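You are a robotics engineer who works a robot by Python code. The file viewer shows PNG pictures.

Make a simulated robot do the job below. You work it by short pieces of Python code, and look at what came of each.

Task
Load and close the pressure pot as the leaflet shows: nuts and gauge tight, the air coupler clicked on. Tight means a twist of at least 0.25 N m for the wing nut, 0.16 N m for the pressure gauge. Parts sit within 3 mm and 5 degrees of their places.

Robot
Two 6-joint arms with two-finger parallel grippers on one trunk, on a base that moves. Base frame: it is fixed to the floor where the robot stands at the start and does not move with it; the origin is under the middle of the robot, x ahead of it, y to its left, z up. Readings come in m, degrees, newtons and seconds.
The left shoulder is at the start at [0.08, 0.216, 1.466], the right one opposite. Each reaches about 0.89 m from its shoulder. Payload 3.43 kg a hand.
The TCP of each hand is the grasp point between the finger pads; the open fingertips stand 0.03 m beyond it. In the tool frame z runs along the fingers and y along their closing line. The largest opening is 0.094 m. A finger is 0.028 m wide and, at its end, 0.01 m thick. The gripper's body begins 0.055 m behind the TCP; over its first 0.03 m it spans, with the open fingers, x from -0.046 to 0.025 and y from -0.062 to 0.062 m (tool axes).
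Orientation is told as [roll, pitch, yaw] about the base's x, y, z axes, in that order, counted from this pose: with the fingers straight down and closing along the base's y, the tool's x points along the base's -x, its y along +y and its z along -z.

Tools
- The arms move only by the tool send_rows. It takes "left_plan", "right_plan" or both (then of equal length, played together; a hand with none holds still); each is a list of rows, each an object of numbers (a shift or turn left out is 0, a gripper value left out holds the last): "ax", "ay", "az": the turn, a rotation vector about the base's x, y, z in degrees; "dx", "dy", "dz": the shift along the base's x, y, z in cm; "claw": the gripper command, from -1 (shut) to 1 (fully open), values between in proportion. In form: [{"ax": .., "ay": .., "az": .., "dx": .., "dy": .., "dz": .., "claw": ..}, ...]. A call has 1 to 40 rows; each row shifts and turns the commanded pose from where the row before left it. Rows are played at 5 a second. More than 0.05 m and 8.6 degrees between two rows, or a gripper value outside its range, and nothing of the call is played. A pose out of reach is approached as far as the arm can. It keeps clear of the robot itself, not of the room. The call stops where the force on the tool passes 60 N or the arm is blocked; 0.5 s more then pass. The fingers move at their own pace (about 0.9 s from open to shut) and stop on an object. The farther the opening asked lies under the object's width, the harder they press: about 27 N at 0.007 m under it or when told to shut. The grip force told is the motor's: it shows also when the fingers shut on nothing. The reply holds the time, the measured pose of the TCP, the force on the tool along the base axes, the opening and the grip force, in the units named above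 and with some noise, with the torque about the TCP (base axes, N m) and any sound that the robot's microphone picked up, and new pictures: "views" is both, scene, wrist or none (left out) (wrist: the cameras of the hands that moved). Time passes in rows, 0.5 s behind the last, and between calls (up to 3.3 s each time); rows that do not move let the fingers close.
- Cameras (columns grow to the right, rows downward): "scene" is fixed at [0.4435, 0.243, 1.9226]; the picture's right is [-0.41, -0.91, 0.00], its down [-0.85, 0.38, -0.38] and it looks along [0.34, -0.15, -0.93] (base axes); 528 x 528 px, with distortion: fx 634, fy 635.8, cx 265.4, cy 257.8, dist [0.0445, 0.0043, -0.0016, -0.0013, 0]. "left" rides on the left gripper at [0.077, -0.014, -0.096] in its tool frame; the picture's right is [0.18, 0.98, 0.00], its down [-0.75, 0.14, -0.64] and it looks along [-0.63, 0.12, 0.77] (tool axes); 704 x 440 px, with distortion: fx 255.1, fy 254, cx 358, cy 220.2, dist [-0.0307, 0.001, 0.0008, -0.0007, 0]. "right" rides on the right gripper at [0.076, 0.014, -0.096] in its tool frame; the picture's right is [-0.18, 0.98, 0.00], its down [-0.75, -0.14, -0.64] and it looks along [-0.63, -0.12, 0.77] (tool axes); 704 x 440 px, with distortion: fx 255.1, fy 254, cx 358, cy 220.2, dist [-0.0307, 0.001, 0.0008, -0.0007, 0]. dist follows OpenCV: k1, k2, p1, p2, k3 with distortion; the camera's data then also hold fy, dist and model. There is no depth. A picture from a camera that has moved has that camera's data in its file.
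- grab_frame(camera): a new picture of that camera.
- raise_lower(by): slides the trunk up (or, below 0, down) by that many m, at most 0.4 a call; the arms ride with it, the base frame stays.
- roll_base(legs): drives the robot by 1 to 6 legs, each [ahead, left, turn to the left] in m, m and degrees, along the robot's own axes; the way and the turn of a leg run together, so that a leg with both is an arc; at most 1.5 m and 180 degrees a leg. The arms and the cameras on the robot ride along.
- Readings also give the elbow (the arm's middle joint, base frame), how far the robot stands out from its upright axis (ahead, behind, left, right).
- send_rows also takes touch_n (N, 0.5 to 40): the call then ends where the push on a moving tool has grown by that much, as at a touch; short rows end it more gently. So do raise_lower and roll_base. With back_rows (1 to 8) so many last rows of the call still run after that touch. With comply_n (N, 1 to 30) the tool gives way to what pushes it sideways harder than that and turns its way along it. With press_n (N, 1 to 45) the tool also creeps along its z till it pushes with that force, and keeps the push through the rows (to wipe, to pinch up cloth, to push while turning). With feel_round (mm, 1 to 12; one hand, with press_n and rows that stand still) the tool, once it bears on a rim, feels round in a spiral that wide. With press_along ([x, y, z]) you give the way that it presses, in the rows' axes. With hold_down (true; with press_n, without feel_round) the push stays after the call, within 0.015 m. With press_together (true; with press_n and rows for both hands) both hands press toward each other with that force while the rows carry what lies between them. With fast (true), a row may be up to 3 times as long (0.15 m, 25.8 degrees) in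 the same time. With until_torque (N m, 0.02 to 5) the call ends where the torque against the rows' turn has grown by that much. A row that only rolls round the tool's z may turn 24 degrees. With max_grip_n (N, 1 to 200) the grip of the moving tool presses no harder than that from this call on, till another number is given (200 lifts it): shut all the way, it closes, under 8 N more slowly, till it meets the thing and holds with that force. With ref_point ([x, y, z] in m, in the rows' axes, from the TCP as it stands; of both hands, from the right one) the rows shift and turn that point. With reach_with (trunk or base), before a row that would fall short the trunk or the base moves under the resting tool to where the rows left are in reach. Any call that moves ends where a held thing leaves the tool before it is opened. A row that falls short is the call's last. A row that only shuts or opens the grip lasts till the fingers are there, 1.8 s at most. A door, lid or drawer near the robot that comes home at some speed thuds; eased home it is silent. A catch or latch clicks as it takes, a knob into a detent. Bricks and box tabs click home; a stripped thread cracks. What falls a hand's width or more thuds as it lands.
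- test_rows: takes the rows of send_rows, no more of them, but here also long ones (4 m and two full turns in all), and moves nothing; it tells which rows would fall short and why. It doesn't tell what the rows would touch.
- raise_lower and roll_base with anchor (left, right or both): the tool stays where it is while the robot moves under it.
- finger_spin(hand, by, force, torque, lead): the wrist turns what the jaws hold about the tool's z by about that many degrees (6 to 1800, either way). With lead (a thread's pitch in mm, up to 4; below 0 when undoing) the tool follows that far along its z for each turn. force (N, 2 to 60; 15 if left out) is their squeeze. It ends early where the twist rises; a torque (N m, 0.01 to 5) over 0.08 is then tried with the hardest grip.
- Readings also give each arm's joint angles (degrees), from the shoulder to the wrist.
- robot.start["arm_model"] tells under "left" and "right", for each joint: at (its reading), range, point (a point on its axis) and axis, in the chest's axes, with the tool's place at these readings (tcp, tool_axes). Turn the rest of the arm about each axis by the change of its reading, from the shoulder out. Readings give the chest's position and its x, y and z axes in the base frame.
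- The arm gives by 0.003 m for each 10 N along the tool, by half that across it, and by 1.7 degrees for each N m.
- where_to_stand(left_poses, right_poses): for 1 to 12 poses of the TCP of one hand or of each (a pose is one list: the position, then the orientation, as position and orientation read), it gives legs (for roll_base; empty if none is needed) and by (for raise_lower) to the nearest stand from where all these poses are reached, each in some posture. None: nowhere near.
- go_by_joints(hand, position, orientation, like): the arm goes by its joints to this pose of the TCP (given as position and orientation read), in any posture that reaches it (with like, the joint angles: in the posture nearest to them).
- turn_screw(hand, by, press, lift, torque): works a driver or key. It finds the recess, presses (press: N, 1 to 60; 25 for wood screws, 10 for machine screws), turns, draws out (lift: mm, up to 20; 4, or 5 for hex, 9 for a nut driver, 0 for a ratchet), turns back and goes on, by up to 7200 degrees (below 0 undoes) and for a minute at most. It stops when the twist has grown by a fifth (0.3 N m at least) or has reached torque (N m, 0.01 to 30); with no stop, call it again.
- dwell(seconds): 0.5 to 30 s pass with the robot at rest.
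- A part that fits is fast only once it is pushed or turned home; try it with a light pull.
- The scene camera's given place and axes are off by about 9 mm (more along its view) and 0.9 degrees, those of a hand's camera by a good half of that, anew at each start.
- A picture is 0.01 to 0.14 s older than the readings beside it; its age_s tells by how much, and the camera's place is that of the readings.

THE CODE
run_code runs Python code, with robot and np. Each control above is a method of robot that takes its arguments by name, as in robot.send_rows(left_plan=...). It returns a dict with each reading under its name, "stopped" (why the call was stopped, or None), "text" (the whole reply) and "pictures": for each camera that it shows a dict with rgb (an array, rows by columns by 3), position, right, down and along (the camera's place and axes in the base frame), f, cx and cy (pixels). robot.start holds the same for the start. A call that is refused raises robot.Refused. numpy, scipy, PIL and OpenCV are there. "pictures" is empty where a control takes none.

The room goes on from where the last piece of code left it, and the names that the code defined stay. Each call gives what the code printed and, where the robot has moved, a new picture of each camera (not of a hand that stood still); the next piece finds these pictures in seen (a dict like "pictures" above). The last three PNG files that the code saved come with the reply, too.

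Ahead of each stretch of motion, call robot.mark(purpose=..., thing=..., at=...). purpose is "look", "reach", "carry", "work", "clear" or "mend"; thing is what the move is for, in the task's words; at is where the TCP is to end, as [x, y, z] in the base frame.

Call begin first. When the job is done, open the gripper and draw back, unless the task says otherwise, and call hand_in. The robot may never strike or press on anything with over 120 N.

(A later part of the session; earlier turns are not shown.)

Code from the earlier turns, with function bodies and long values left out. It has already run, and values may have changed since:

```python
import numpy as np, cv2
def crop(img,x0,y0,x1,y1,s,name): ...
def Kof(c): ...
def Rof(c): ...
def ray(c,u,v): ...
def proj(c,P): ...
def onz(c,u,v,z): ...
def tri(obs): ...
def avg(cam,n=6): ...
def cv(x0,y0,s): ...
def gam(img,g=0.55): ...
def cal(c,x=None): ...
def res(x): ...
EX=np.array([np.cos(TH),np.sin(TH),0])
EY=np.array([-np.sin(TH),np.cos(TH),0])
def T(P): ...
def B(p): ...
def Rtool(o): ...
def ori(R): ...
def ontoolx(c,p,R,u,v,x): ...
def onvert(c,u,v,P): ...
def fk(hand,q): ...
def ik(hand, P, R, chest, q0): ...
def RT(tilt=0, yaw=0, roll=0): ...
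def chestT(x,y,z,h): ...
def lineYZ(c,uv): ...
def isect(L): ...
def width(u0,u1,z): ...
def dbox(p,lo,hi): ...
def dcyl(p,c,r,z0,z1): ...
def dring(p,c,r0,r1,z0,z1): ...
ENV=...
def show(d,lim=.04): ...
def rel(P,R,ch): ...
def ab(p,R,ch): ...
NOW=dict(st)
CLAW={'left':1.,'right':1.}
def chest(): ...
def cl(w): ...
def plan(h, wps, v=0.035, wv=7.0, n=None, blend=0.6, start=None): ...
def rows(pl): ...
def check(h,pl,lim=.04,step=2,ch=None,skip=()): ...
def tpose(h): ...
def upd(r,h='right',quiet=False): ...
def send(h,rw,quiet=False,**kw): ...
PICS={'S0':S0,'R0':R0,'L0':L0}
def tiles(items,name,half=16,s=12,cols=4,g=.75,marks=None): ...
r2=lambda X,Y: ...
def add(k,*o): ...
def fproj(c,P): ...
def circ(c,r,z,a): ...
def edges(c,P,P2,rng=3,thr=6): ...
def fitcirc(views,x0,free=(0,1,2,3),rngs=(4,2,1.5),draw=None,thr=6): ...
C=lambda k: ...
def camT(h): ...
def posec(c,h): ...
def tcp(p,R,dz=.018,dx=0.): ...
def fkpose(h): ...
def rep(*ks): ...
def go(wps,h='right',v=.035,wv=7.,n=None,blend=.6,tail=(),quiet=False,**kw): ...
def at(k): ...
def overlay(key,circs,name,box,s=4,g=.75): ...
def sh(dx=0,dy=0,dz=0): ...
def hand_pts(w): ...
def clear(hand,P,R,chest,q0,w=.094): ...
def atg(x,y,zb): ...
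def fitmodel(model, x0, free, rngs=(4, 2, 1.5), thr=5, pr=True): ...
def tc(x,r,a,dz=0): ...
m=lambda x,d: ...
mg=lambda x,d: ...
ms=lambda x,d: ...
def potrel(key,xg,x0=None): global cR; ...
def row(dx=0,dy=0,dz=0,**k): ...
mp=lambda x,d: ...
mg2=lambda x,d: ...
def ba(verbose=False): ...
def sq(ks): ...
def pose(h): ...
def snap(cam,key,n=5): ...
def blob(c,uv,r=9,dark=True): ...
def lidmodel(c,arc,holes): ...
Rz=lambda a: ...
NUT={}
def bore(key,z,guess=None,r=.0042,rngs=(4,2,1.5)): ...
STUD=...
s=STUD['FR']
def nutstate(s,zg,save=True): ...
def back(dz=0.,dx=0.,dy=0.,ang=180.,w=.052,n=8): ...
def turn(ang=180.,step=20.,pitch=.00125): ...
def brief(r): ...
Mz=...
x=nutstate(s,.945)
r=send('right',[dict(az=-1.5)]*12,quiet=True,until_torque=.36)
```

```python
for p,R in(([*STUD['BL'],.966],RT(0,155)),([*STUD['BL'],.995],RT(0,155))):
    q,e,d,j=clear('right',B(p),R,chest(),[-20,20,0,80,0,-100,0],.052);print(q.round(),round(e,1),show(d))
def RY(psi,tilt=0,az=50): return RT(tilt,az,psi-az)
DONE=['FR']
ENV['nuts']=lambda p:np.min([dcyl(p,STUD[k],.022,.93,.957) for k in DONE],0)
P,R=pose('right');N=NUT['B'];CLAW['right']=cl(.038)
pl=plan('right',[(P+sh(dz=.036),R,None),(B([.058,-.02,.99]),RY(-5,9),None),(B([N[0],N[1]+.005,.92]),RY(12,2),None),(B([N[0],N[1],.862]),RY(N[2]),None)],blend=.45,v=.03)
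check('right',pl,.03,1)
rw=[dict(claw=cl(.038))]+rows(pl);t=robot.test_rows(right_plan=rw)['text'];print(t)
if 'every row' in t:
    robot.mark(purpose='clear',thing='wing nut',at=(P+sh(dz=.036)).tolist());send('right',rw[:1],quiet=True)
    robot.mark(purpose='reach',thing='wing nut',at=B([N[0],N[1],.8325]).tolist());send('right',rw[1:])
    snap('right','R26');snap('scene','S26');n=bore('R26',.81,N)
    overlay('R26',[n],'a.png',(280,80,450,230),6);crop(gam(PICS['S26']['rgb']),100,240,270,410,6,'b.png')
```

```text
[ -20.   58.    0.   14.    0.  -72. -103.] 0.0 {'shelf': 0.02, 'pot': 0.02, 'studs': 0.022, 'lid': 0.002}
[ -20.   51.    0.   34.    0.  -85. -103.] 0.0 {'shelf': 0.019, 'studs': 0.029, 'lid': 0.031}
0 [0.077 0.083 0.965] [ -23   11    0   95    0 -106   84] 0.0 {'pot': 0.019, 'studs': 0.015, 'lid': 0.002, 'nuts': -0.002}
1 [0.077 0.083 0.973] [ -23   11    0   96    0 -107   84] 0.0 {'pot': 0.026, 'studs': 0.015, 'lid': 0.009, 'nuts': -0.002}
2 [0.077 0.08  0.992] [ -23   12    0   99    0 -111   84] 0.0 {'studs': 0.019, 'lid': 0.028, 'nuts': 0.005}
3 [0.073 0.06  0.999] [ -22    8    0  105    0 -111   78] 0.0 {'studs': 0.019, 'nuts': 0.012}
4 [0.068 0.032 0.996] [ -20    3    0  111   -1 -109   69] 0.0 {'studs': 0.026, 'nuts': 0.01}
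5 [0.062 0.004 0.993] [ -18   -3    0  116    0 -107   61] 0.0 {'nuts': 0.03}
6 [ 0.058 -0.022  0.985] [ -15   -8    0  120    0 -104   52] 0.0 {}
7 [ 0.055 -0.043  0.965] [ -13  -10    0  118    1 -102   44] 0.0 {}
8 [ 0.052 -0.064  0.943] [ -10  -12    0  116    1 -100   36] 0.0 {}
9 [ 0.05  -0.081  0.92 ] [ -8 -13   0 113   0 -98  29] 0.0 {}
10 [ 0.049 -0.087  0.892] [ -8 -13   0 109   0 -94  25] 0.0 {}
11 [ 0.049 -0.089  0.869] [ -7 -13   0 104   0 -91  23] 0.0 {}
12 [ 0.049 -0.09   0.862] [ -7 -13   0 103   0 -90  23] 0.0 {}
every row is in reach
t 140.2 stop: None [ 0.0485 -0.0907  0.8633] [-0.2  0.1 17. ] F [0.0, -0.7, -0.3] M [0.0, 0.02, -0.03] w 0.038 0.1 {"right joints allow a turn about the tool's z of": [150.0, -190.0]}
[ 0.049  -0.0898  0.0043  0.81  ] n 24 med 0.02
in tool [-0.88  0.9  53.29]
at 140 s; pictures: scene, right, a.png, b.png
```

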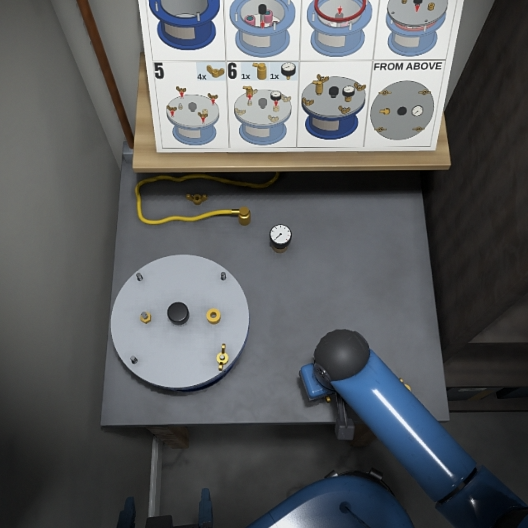

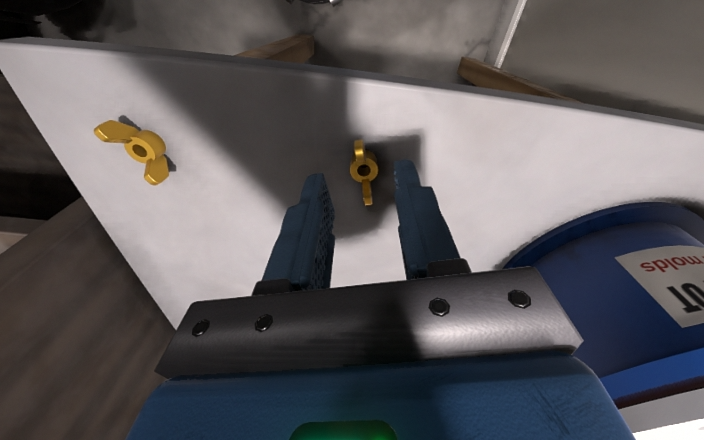

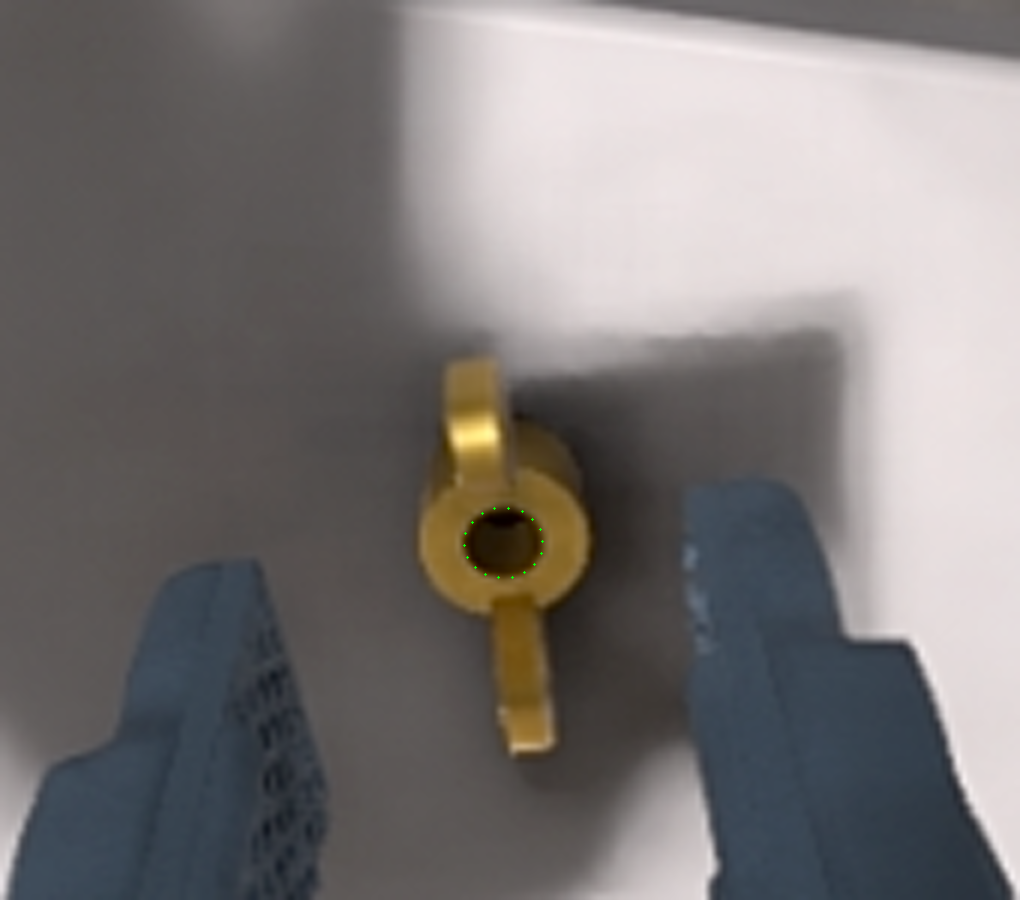

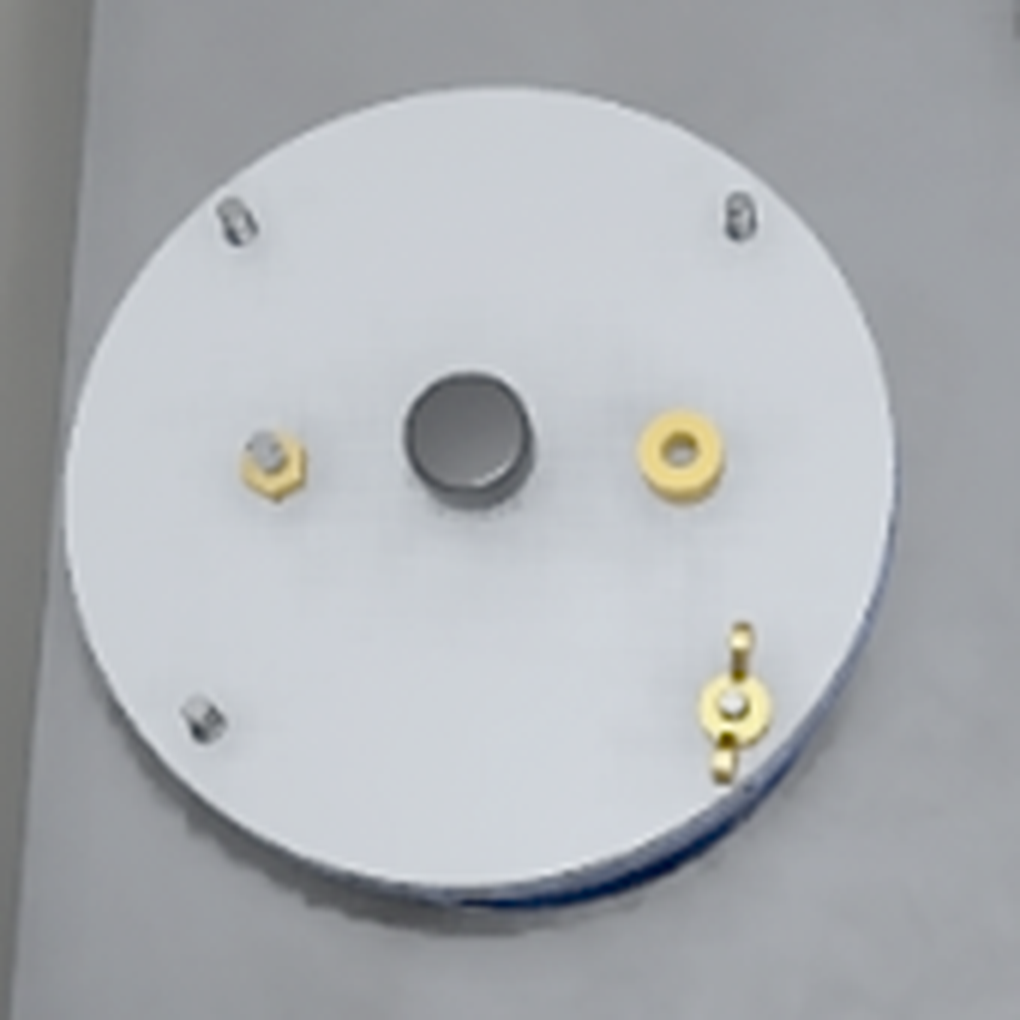

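```python
upd(robot.raise_lower(by=-.028))
P,R=pose('right');d=T(B([n[0],n[1],.8325]))-T(P)
send('right',[row(*d),dict(claw=-1)])
snap('right','R27');n2=bore('R27',.81)
P,R=pose('right');s=STUD['BL']
pl=plan('right',[(P+sh(.005,0,.06),RY(22),None),(B([.135,-.015,.995]),RY(65,8,40),None),(B([.2,.14,1.01]),RY(120),None),(B([*s,.993]),RY(155),None)],blend=.6,wv=7.8)
check('right',pl,.03,2)
t=robot.test_rows(right_plan=rows(pl))['text'];print(t)
if 'every row' in t and .015<NOW['right_grip_width']<.019:
    robot.mark(purpose='carry',thing='wing nut',at=B([*s,.972]).tolist())
    send('right',rows(pl))
    snap('right','R28');snap('scene','S28');snap('left','L28')
    overlay('R28',[[*s,.0046,.934],[*s,.0033,.952]],'a.png',(280,100,450,250),7);crop(gam(PICS['L28']['rgb'],.8),255,170,435,300,7,'c.png')
```

```text
t 141.2 stop: None [ 0.0494 -0.0901  0.8351] [-0.1  0.1 17. ] F [-0.9, 1.0, 0.6] M [0.01, 0.03, 0.0] w 0.038 0.2 {}
t 142.2 stop: None [ 0.0488 -0.0901  0.8319] [-0.1  0.1 17. ] F [-0.2, 0.0, 0.1] M [0.02, 0.0, 0.0] w 0.0167 27.2 {"right joints allow a turn about the tool's z of": [150.0, -190.0]}
[ 0.0489 -0.0905  0.0042  0.81  ] n 24 med 0.0
in tool [-0.01 -0.33 21.89]
0 [ 0.049 -0.09   0.832] [ -8 -13   0 102   0 -90  23] 0.0 {'table': 0.004}
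2 [ 0.052 -0.09   0.866] [ -7 -13   0 109   0 -96  19] 0.0 {}
4 [ 0.072 -0.073  0.915] [  -8   -9    0  114   -1 -103    8] 0.0 {}
6 [ 0.101 -0.046  0.952] [  -8   -3    0  115   -1 -107   -7] 0.0 {}
8 [ 0.129 -0.019  0.987] [  -8    3    0  115    0 -110  -22] 0.0 {}
10 [0.15  0.021 0.998] [ -10   10    0  107    0 -111  -35] 0.0 {}
12 [0.168 0.064 1.003] [ -12   18    0   97    1 -111  -48] 0.0 {'lid': 0.028}
14 [0.186 0.108 1.007] [ -15   26    0   85    0 -110  -62] 0.0 {'lid': 0.03}
16 [0.201 0.149 1.008] [ -17   34    0   72    0 -106  -75] 0.0 {'lid': 0.026}
18 [0.209 0.186 1.001] [ -18   41    0   60    0 -100  -89] 0.0 {}
20 [0.215 0.218 0.994] [ -20   48    0   45    0  -93 -101] 0.0 {'shelf': 0.022, 'studs': 0.014}
21 [0.216 0.223 0.993] [ -20   49    0   42    0  -91 -103] 0.0 {'shelf': 0.019, 'studs': 0.013, 'lid': 0.03}
every row is in reach
t 146.9 stop: None [0.2155 0.2232 0.9931] [ -0.1  -0.1 154.8] F [0.7, 0.1, -0.7] M [0.01, -0.01, 0.02] w 0.0167 26.8 {"right joints allow a turn about the tool's z of": [270.0, -70.0]}
at 147 s; pictures: scene, right, left, a.png, c.png
```

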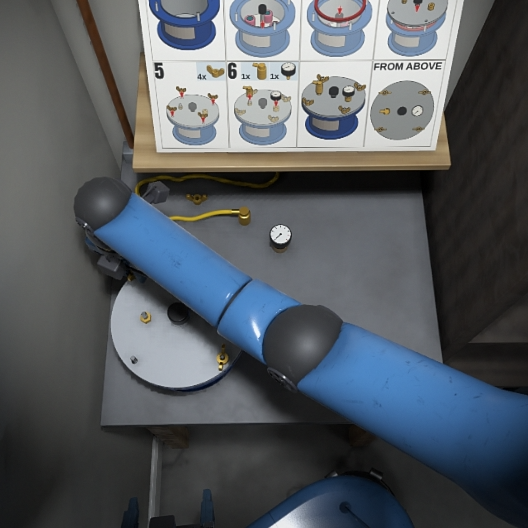

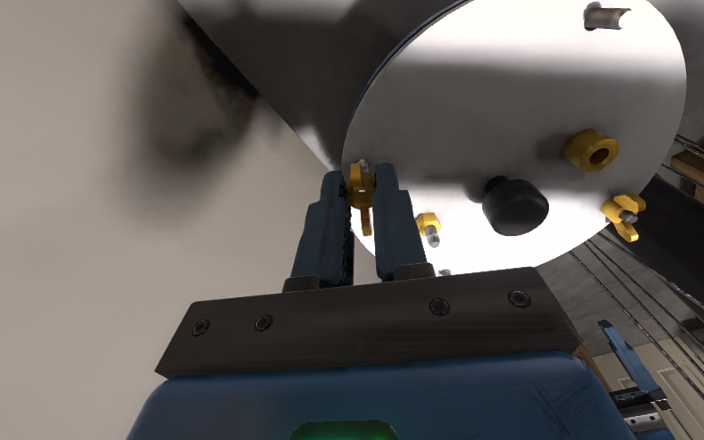

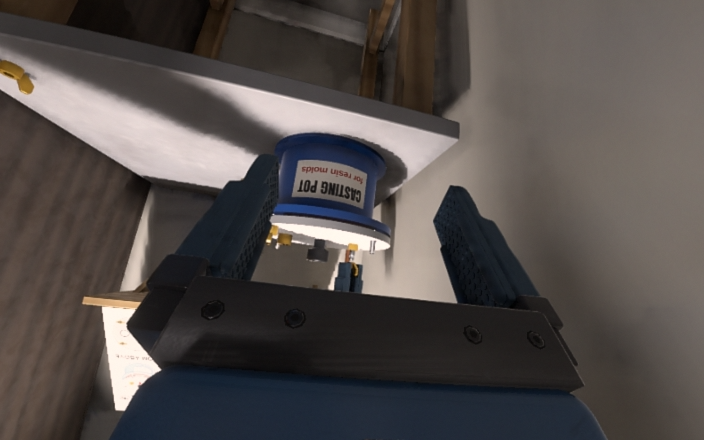

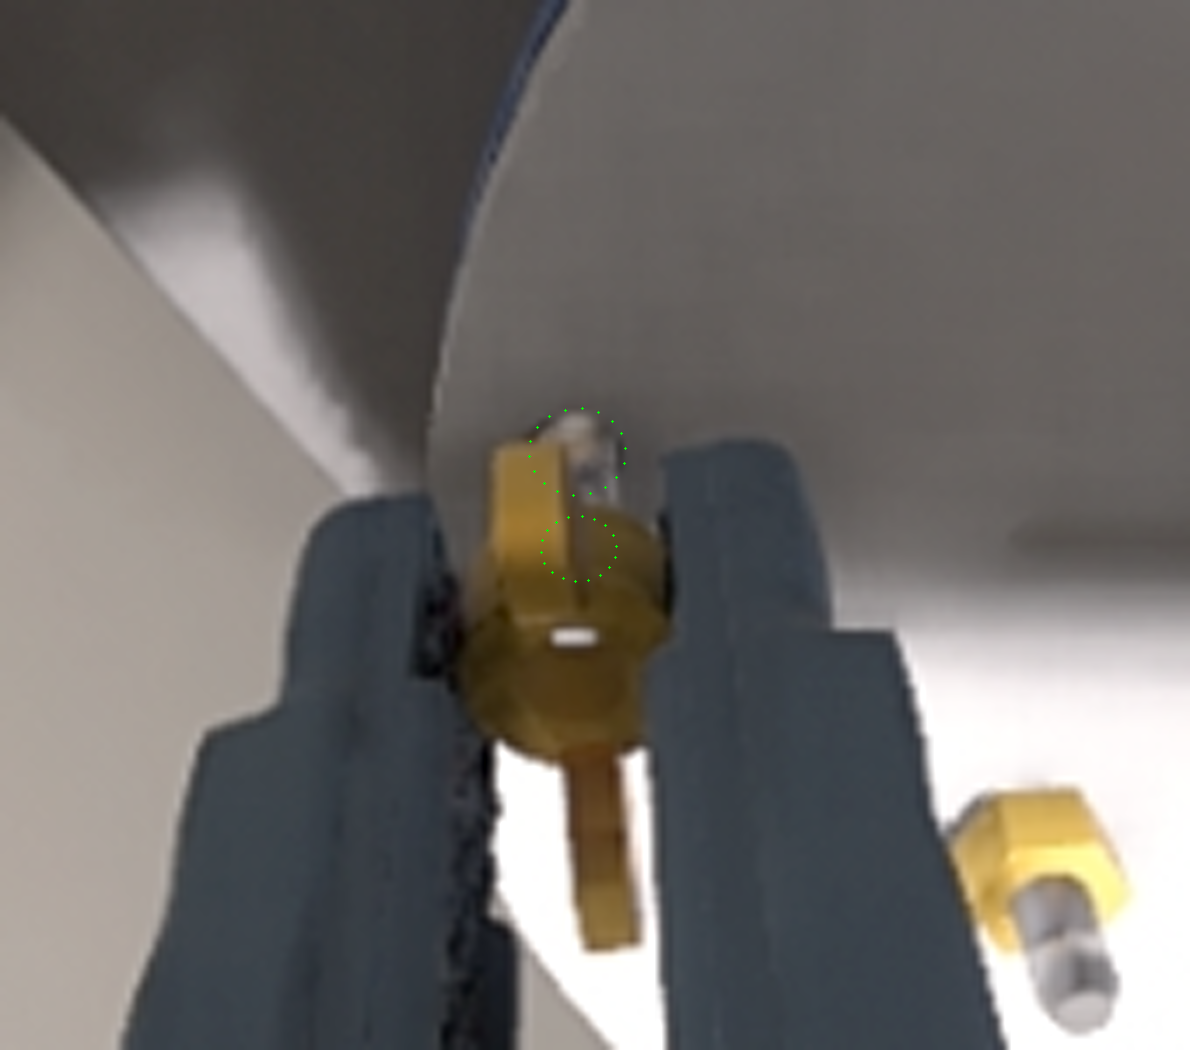

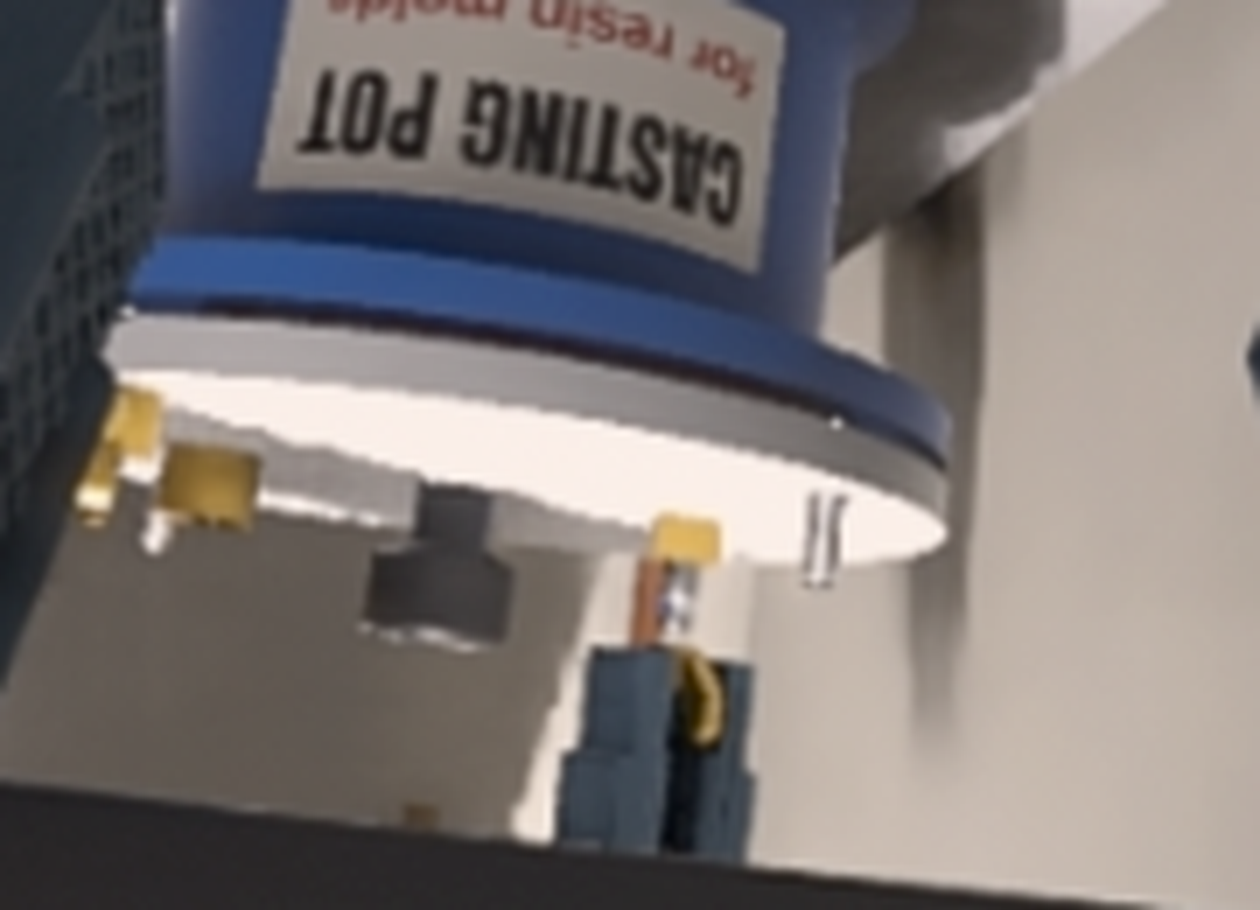

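```python
def seat(s,ztcp=.9715):
    P,R=pose('right');d=s-T(P+R@[0,0,.032])[:2];n=int(np.ceil((P[2]-.004-ztcp)/.002))
    r=send('right',[row(d[0],d[1],-.004)]+[row(dz=-.002)]*n,touch_n=3,quiet=True);brief(r)
    robot.mark(purpose='work',thing='wing nut',at=B([*s,.967]).tolist())
    r=send('right',[dict(az=-15)]*12,press_n=4,until_torque=.15,quiet=True);brief(r)
    return nutstate(s,pose('right')[0][2]-.0218)
x=seat(s)
```

```text
t 149.7 [0.2155 0.2231 0.9717] [  0.   -0.2 154.8] F [-3.4, 0.8, 0.7] M [0.0, 0.04, -0.01] w 0.0167 27.3 | stopped in row 10 (right hand): the force on the tool changed by as much as was asked; the commanded pose now lies on the row's line, as far along as the tool got []
t 152.5 [0.2158 0.2225 0.9716] [  0.   -0.2 -24.9] F [-3.4, 0.4, 2.7] M [0.0, 0.03, 0.04] w 0.0167 26.9 | None []
R112 stud-tcp mm [ 0.1 -0.5] hub top 0.9494 tcp z 0.9716
at 153 s; pictures: scene, right, a.png
```

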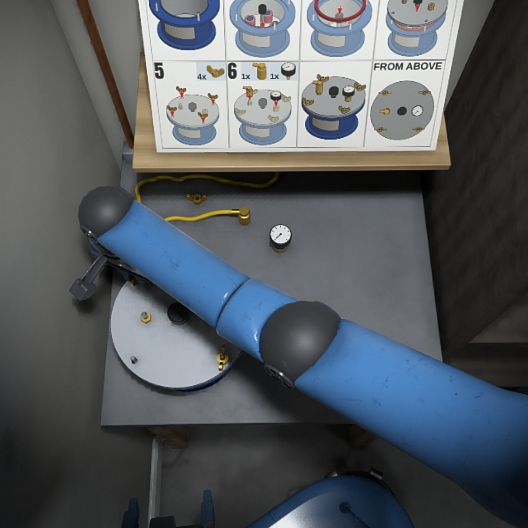

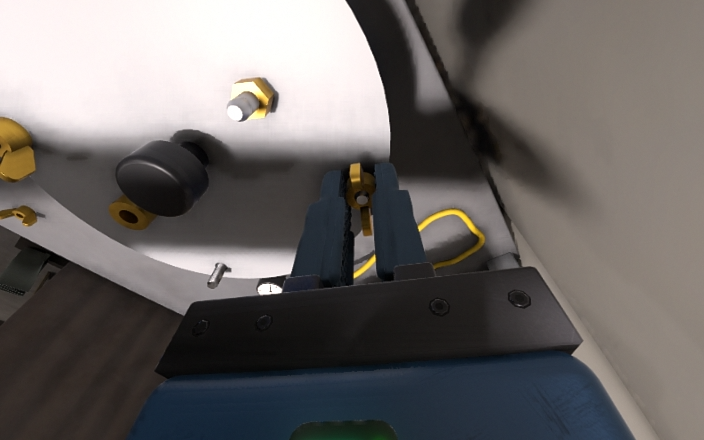

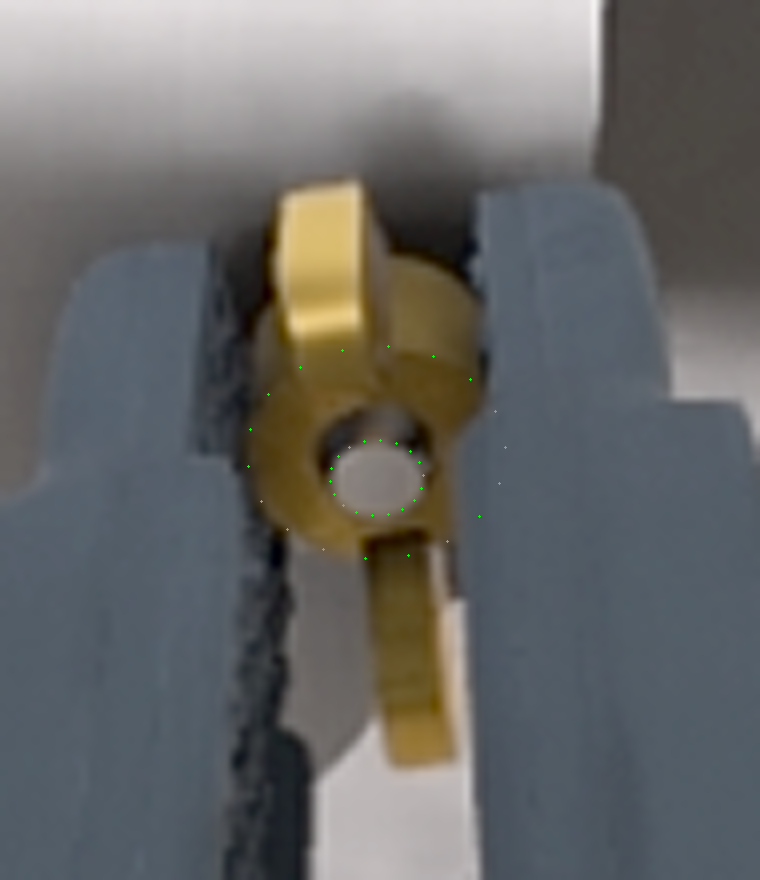

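```python
def rundown(s,x,first=True,nmax=9,top=155.):
    zh=x[2]
    for i in range(nmax):
        F=np.array(NOW['right_ft_force']);f=np.array([F@EX,F@EY]);d=np.where(abs(f)>1.2,f*.00013,0)
        P,R=pose('right');e=zh+.022-P[2];dz=float(np.clip(e if abs(e)>.0007 else 0,-.001,.002))+max(F[2]-.8,0)*.0004
        yaw=tpose('right')[1][2]
        r=send('right',back(dz,d[0],d[1])+turn(step=20 if zh>.9457 else 15),quiet=True,until_torque=.12);brief(r)
        x=nutstate(s,zh-.0006);zh=.5*(zh-.000625)+.5*float(np.clip(x[2],zh-.0013,zh))
        if r['stopped']: break
    return x
x=rundown(s,x)
```

```text
t 158.4 [0.2147 0.2235 0.9702] [ -0.    0.2 -25.3] F [-4.4, 1.1, -0.1] M [0.03, 0.04, 0.06] w 0.0167 27.4 | None []
R113 stud-tcp mm [ 1.6 -1. ] hub top 0.9485 tcp z 0.9702
t 165.1 [0.2153 0.2236 0.9681] [  0.    0.1 -25.2] F [-3.3, -0.5, 0.8] M [0.0, 0.01, 0.02] w 0.0167 27.0 | None []
R114 stud-tcp mm [ 0.5 -0.5] hub top 0.9479 tcp z 0.9681
t 171.2 [0.2154 0.2225 0.9697] [  0.3  -0.2 -25.2] F [3.1, 0.9, 1.0] M [-0.01, -0.02, 0.03] w 0.0167 27.2 | None []
R115 stud-tcp mm [ 0.2 -0.4] hub top 0.9474 tcp z 0.9697
t 176.9 [0.2155 0.2226 0.9684] [  0.1  -0.3 -25.3] F [0.0, 0.9, 1.5] M [0.03, 0.0, 0.05] w 0.0167 27.3 | None []
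R116 stud-tcp mm [ 0.4 -0.3] hub top 0.9469 tcp z 0.9684
t 182.6 [0.2151 0.2228 0.9676] [  0.1   0.  -25. ] F [0.3, 2.1, -0.3] M [0.01, 0.01, 0.04] w 0.0167 27.2 | None []
R117 stud-tcp mm [ 0.5 -0.4] hub top 0.9463 tcp z 0.9676
t 188.6 [0.2147 0.2231 0.9663] [  0.   -0.2 -25.2] F [-2.2, 0.9, 0.6] M [0.02, 0.0, 0.05] w 0.0167 27.1 | None []
R118 stud-tcp mm [ 1.  -0.7] hub top 0.9455 tcp z 0.9663
t 195.7 [0.2163 0.2227 0.9673] [  0.   -0.2 -24.9] F [0.4, 2.4, -0.3] M [0.01, 0.0, 0.11] w 0.016 27.2 | None []
R119 stud-tcp mm [ 0.  -0.4] hub top 0.9453 tcp z 0.9673
t 200.4 [0.2164 0.2228 0.9672] [  0.3  -0.3 130.6] F [-0.5, 0.8, 0.2] M [-0.08, 0.09, -0.15] w 0.016 27.2 | stopped in row 13 (right hand): the torque grew by the amount asked; the commanded pose is now the measured one []
R120 stud-tcp mm [-0.4  0.9] hub top 0.945 tcp z 0.9672
at 200 s; pictures: scene, right, a.png
```

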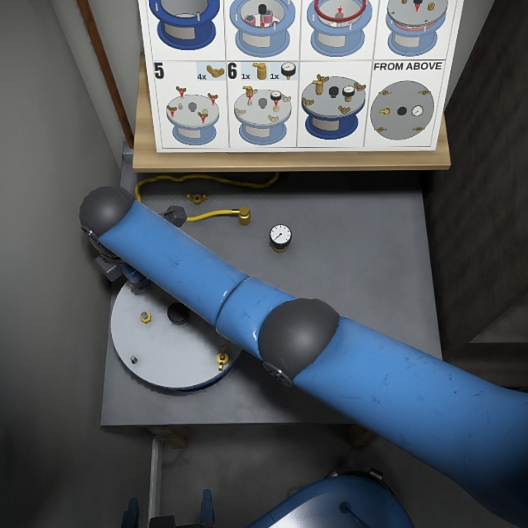

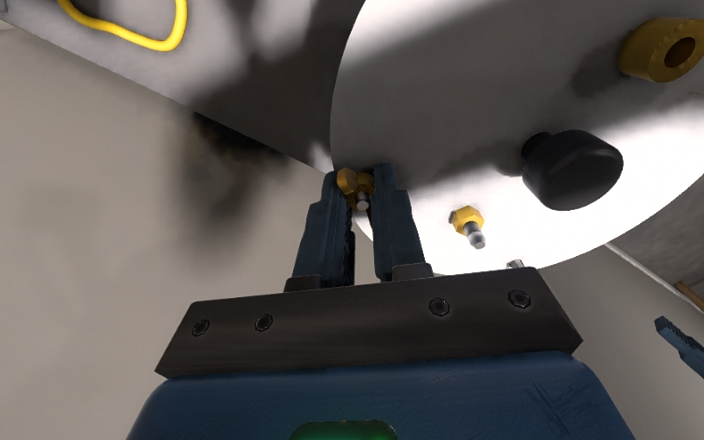

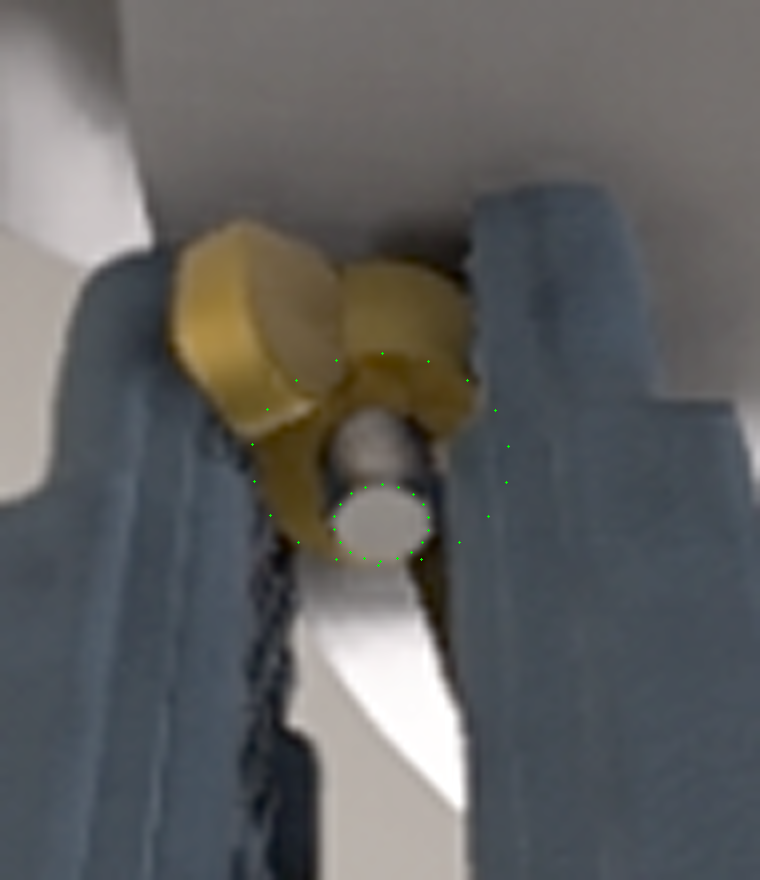

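```python
def tighten(target=.37,step=2.,n=25):
    Mz=NOW['right_wrist_torque'][2]
    if abs(Mz)>.06:
        r=send('right',[dict(az=-step*1.5)]*n,quiet=True,until_torque=float(np.clip(target*.7-Mz,.06,target)));brief(r);Mz=r['right_wrist_torque'][2]
        if not r['stopped']: return r
    r=send('right',[dict(az=-step*.75)]*n,quiet=True,until_torque=float(target-.5*np.clip(Mz,-.08,.08)));brief(r);print(r['text'][-200:]);return r
r=tighten();x=nutstate(s,.945)
```

```text
t 203.2 [0.2162 0.2224 0.9669] [  0.3  -0.2 116.5] F [-1.2, -0.1, 0.9] M [0.0, 0.04, -0.04] w 0.0161 26.7 | stopped in row 6 (right hand): the torque grew by the amount asked; the commanded pose is now the measured one []
t 204.3 [0.2161 0.2228 0.9668] [  0.3  -0.2 114.9] F [-1.3, -0.4, 0.5] M [0.03, -0.03, -0.03] w 0.016 27.3 | stopped in row 3 (right hand): the torque grew by the amount asked; the commanded pose is now the measured one []
4372]
chest axes: [[0.9865, 0.1636, 0.0], [-0.1636, 0.9865, -0.0001], [0.0, 0.0001, 1.0]]
stopped in row 3 (right hand): the torque grew by the amount asked; the commanded pose is now the measured one
R121 stud-tcp mm [-0.   0.7] hub top 0.9451 tcp z 0.9668
at 204 s; pictures: scene, right, a.png
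```

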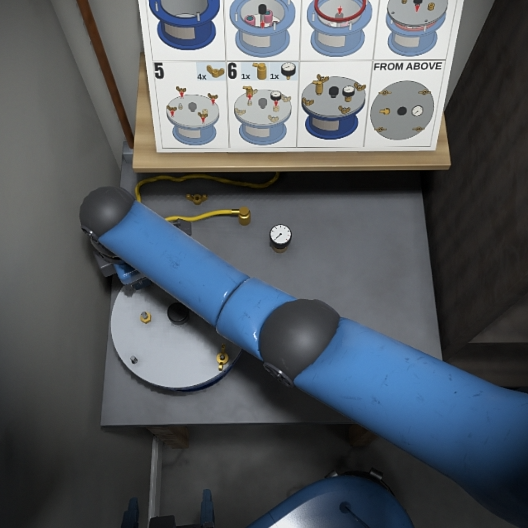

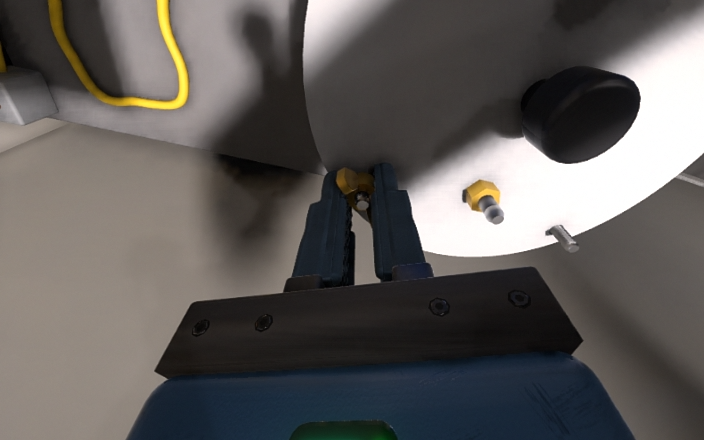

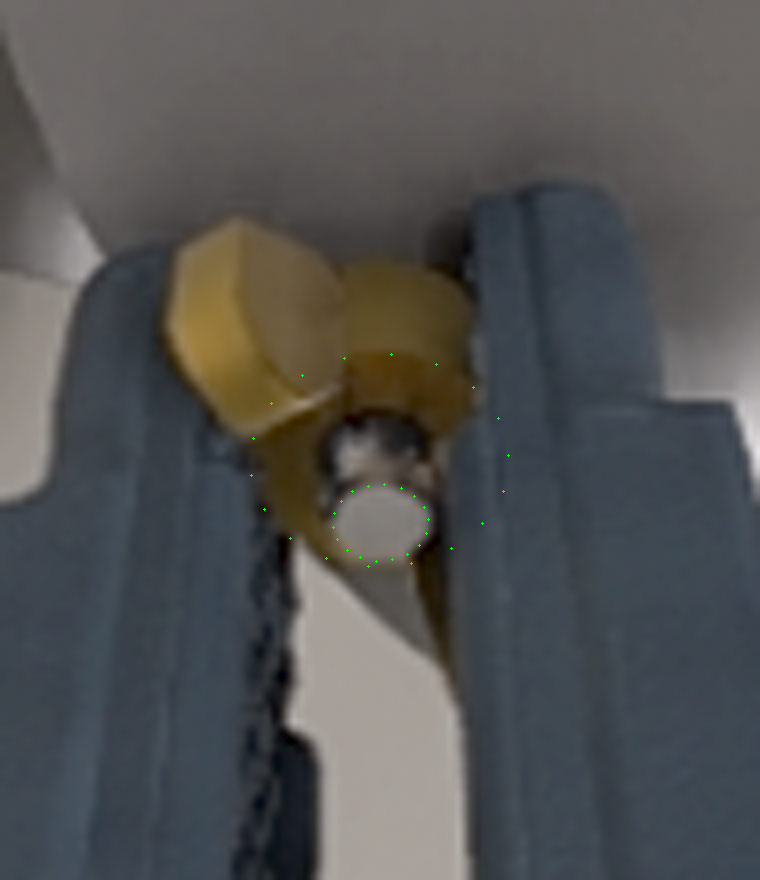

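```python
DONE.append('BL')
P,R=pose('right');N=NUT['A'];CLAW['right']=cl(.038)
pl=plan('right',[(P+sh(-.001,-.002,.042),R,None),(B([.195,.09,1.01]),RY(95),None),(B([.125,-.05,.985]),RY(65,10,35),None),(B([N[0]+.005,N[1]+.015,.905]),RY(36,1,10),None),(B([N[0],N[1],.862]),RY(N[2]),None)],blend=.45,v=.035)
check('right',pl,.03,2)
rw=[dict(claw=cl(.038))]+rows(pl);t=robot.test_rows(right_plan=rw)['text'];print(t)
if 'every row' in t:
    robot.mark(purpose='clear',thing='wing nut',at=(P+sh(dz=.04)).tolist());send('right',rw[:1],quiet=True)
    robot.mark(purpose='reach',thing='wing nut',at=B([N[0],N[1],.8325]).tolist());send('right',rw[1:])
    snap('right','R29');snap('scene','S29');n=bore('R29',.81,N)
    overlay('R29',[n],'a.png',(280,80,450,230),6);crop(gam(PICS['S29']['rgb']),100,150,330,410,5,'b.png')
```

```text
0 [0.216 0.223 0.967] [-20  51   0  34   0 -85 -63] 0.0 {'pot': 0.02, 'studs': 0.016, 'lid': 0.003, 'nuts': -0.002}
2 [0.215 0.218 0.998] [-20  48   0  45   0 -93 -63] 0.0 {'studs': 0.023, 'nuts': 0.01}
4 [0.206 0.162 1.009] [ -17   37    0   68    0 -105  -57] 0.0 {'lid': 0.018}
6 [0.195 0.095 1.009] [ -13   27    0   85    0 -112  -50] 0.0 {'studs': 0.029}
8 [0.167 0.034 1.   ] [ -10   15    0  101    0 -112  -41] 0.0 {}
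10 [ 0.137 -0.025  0.989] [  -7    3    0  115    0 -109  -32] 0.0 {}
12 [ 0.111 -0.084  0.969] [  -2   -7    0  121    0 -106  -26] 0.0 {}
14 [ 0.088 -0.141  0.941] [   6  -14    0  123    0 -104  -23] 0.0 {}
16 [ 0.064 -0.198  0.914] [  16  -20    0  123    0 -101  -23] 0.0 {}
18 [ 0.052 -0.229  0.87 ] [ 23 -22   0 117   0 -94 -24] 0.0 {}
19 [ 0.051 -0.232  0.862] [ 23 -22   0 115   0 -93 -24] 0.0 {}
every row is in reach
t 209.2 stop: None [ 0.0517 -0.232   0.8603] [-0.   0.1 32.6] F [-0.4, -0.7, -1.0] M [0.03, -0.03, 0.02] w 0.0381 0.1 {"right joints allow a turn about the tool's z of": [190.0, -140.0]}
[ 0.0514 -0.2315  0.0042  0.81  ] n 24 med 0.03
in tool [-0.06  0.58 50.28]
at 209 s; pictures: scene, right, a.png, b.png
```

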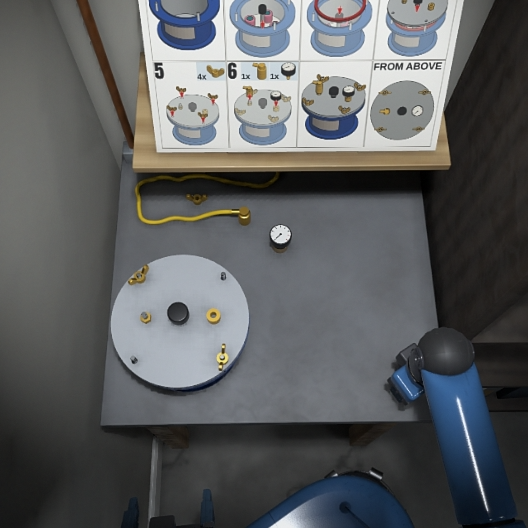

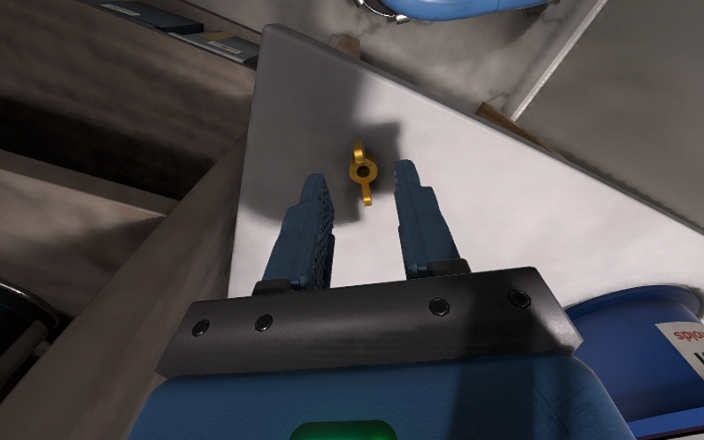

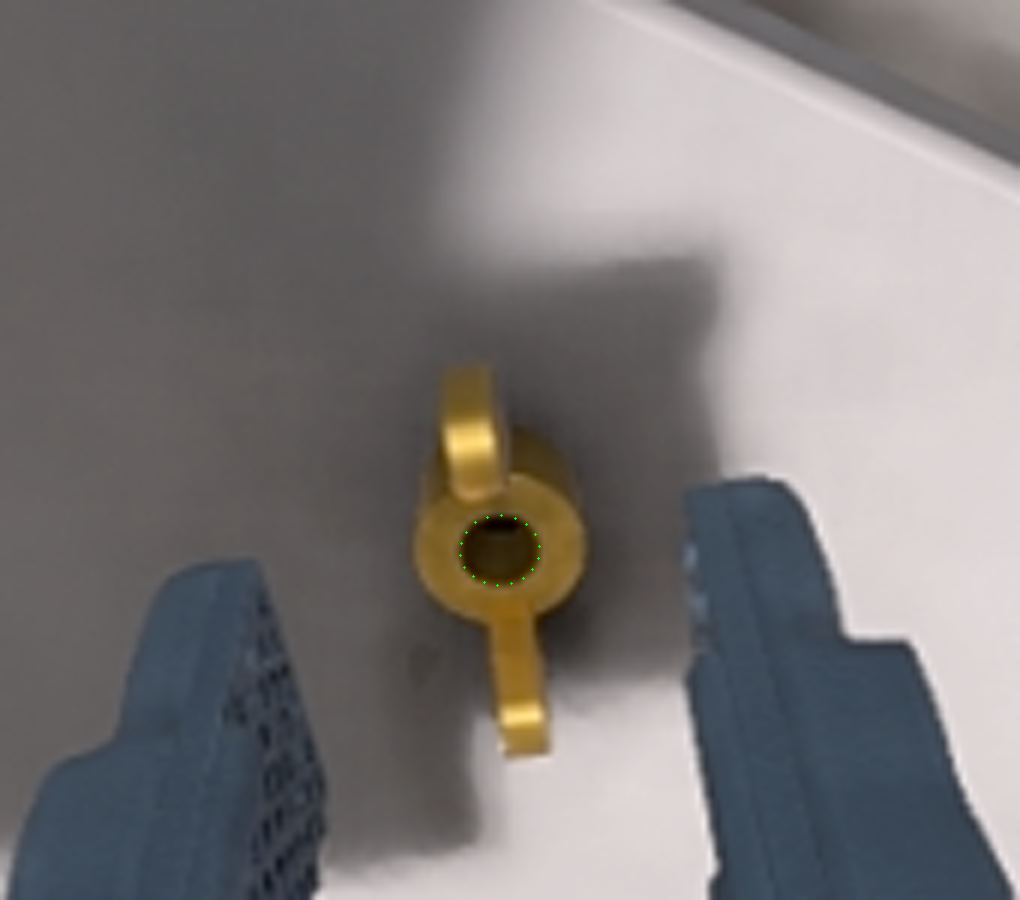

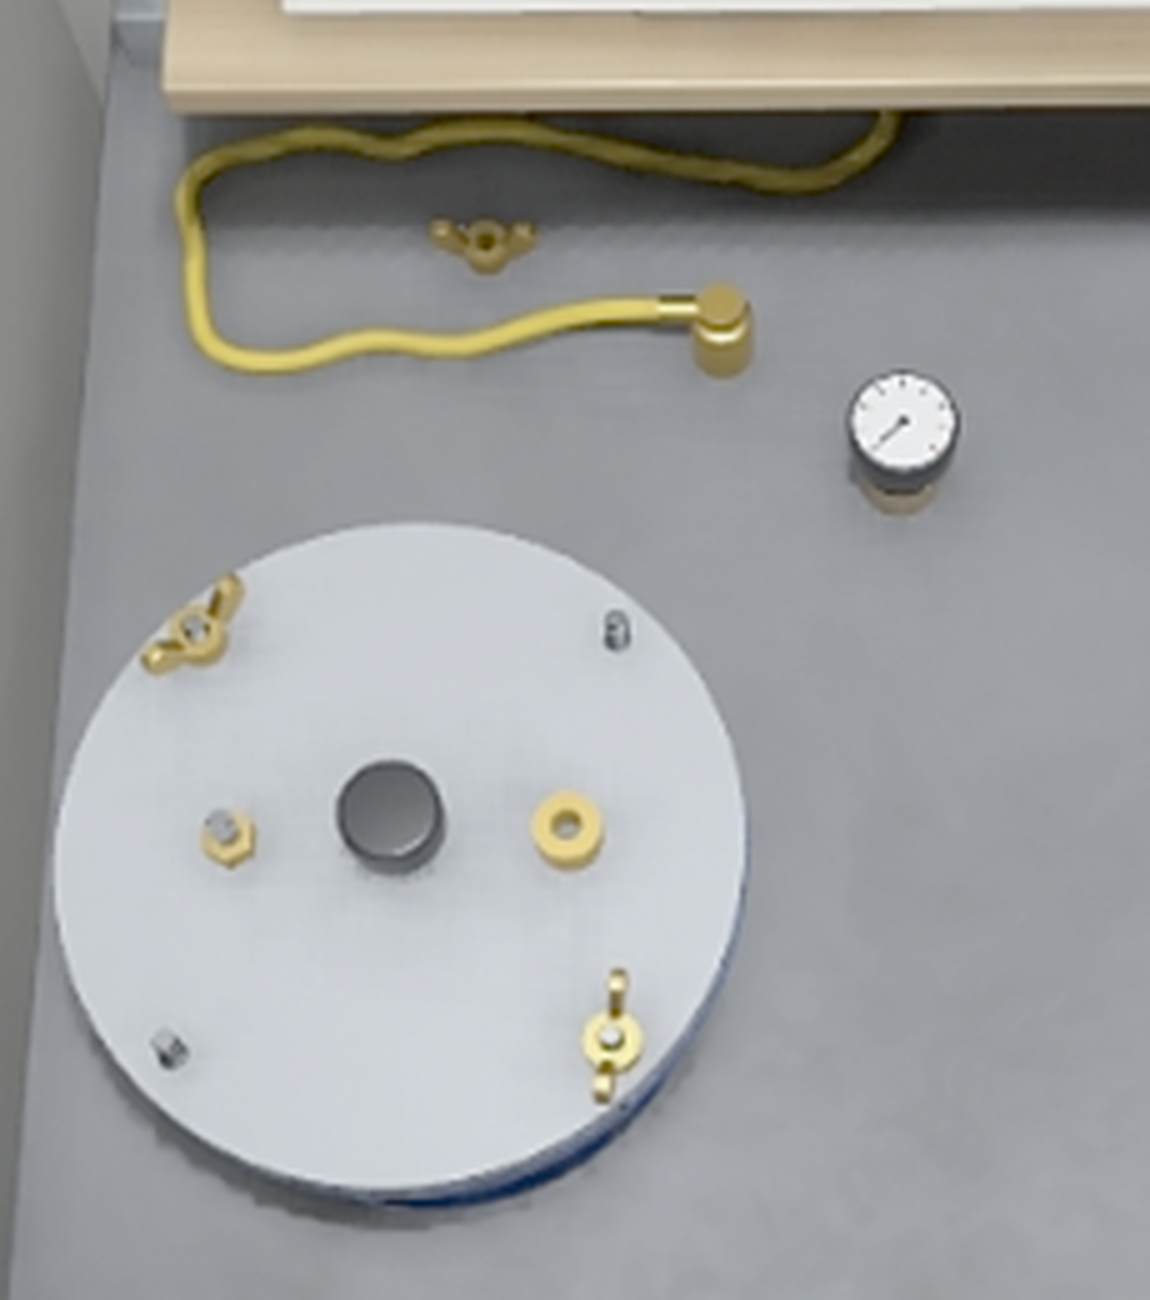

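```python
go([(B([n[0],n[1],.8323]),RY(N[2]),.032)],v=.013,tail=[dict(claw=-1)])
snap('right','R30');n2=bore('R30',.81)
P,R=pose('right');s=STUD['FL']
pl=plan('right',[(P+sh(.003,.015,.05),RY(37),None),(B([.085,.0,1.003]),RY(95,12,48),None),(B([.082,.14,1.008]),RY(132,2,58),None),(B([*s,.993]),RY(155),None)],blend=.6,wv=7.8)
check('right',pl,.03,2)
t=robot.test_rows(right_plan=rows(pl))['text'];print(t)
if 'every row' in t and .015<NOW['right_grip_width']<.019:
    robot.mark(purpose='carry',thing='wing nut',at=B([*s,.972]).tolist())
    send('right',rows(pl))
    snap('right','R31');snap('left','L31')
    overlay('R31',[[*s,.0046,.934],[*s,.0033,.952]],'a.png',(280,100,450,250),7);crop(gam(PICS['L31']['rgb'],1.),335,215,415,295,10,'c.png')
```

```text
t 211.0 stop: None [ 0.0514 -0.232   0.8338] [-0.   0.2 32.1] F [0.0, -0.5, -0.5] M [-0.01, 0.0, 0.01] w 0.0169 27.4 {"right joints allow a turn about the tool's z of": [190.0, -140.0]}
[ 0.0519 -0.2321  0.0043  0.81  ] n 24 med 0.02
in tool [-0.38 -0.29 23.8 ]
0 [ 0.051 -0.232  0.834] [ 23 -22   0 110   0 -88 -23] 0.0 {'table': 0.006}
2 [ 0.054 -0.221  0.866] [ 21 -22   0 115   0 -94 -24] 0.0 {}
4 [ 0.06  -0.174  0.907] [ 10 -20   0 121   0 -99 -26] 0.0 {}
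6 [ 0.069 -0.117  0.939] [   0  -15    0  123    0 -103  -31] 0.0 {}
8 [ 0.077 -0.06   0.97 ] [  -9   -9    0  124    0 -106  -38] 0.0 {}
10 [ 0.084 -0.003  0.999] [ -15   -2    0  122    0 -108  -47] 0.0 {}
12 [0.084 0.054 1.005] [ -20    7    0  113    0 -112  -57] 0.0 {'studs': 0.029, 'nuts': 0.018}
14 [0.083 0.111 1.007] [ -25   16    0  101    0 -113  -67] 0.0 {'studs': 0.029, 'nuts': 0.019}
16 [0.08  0.167 1.003] [ -29   24    0   88    0 -111  -79] 0.0 {}
18 [0.078 0.215 0.994] [ -31   31    0   75    0 -106  -90] 0.0 {'studs': 0.014}
19 [0.077 0.222 0.993] [ -32   33    0   72    0 -105  -91] 0.0 {'studs': 0.013, 'lid': 0.029}
every row is in reach
t 215.2 stop: None [0.0761 0.2231 0.9929] [  0.1  -0.1 155.2] F [-0.4, 0.2, -0.4] M [0.01, 0.02, 0.03] w 0.0169 27.0 {"right joints allow a turn about the tool's z of": [260.0, -80.0]}
at 215 s; pictures: scene, right, a.png, c.png
```

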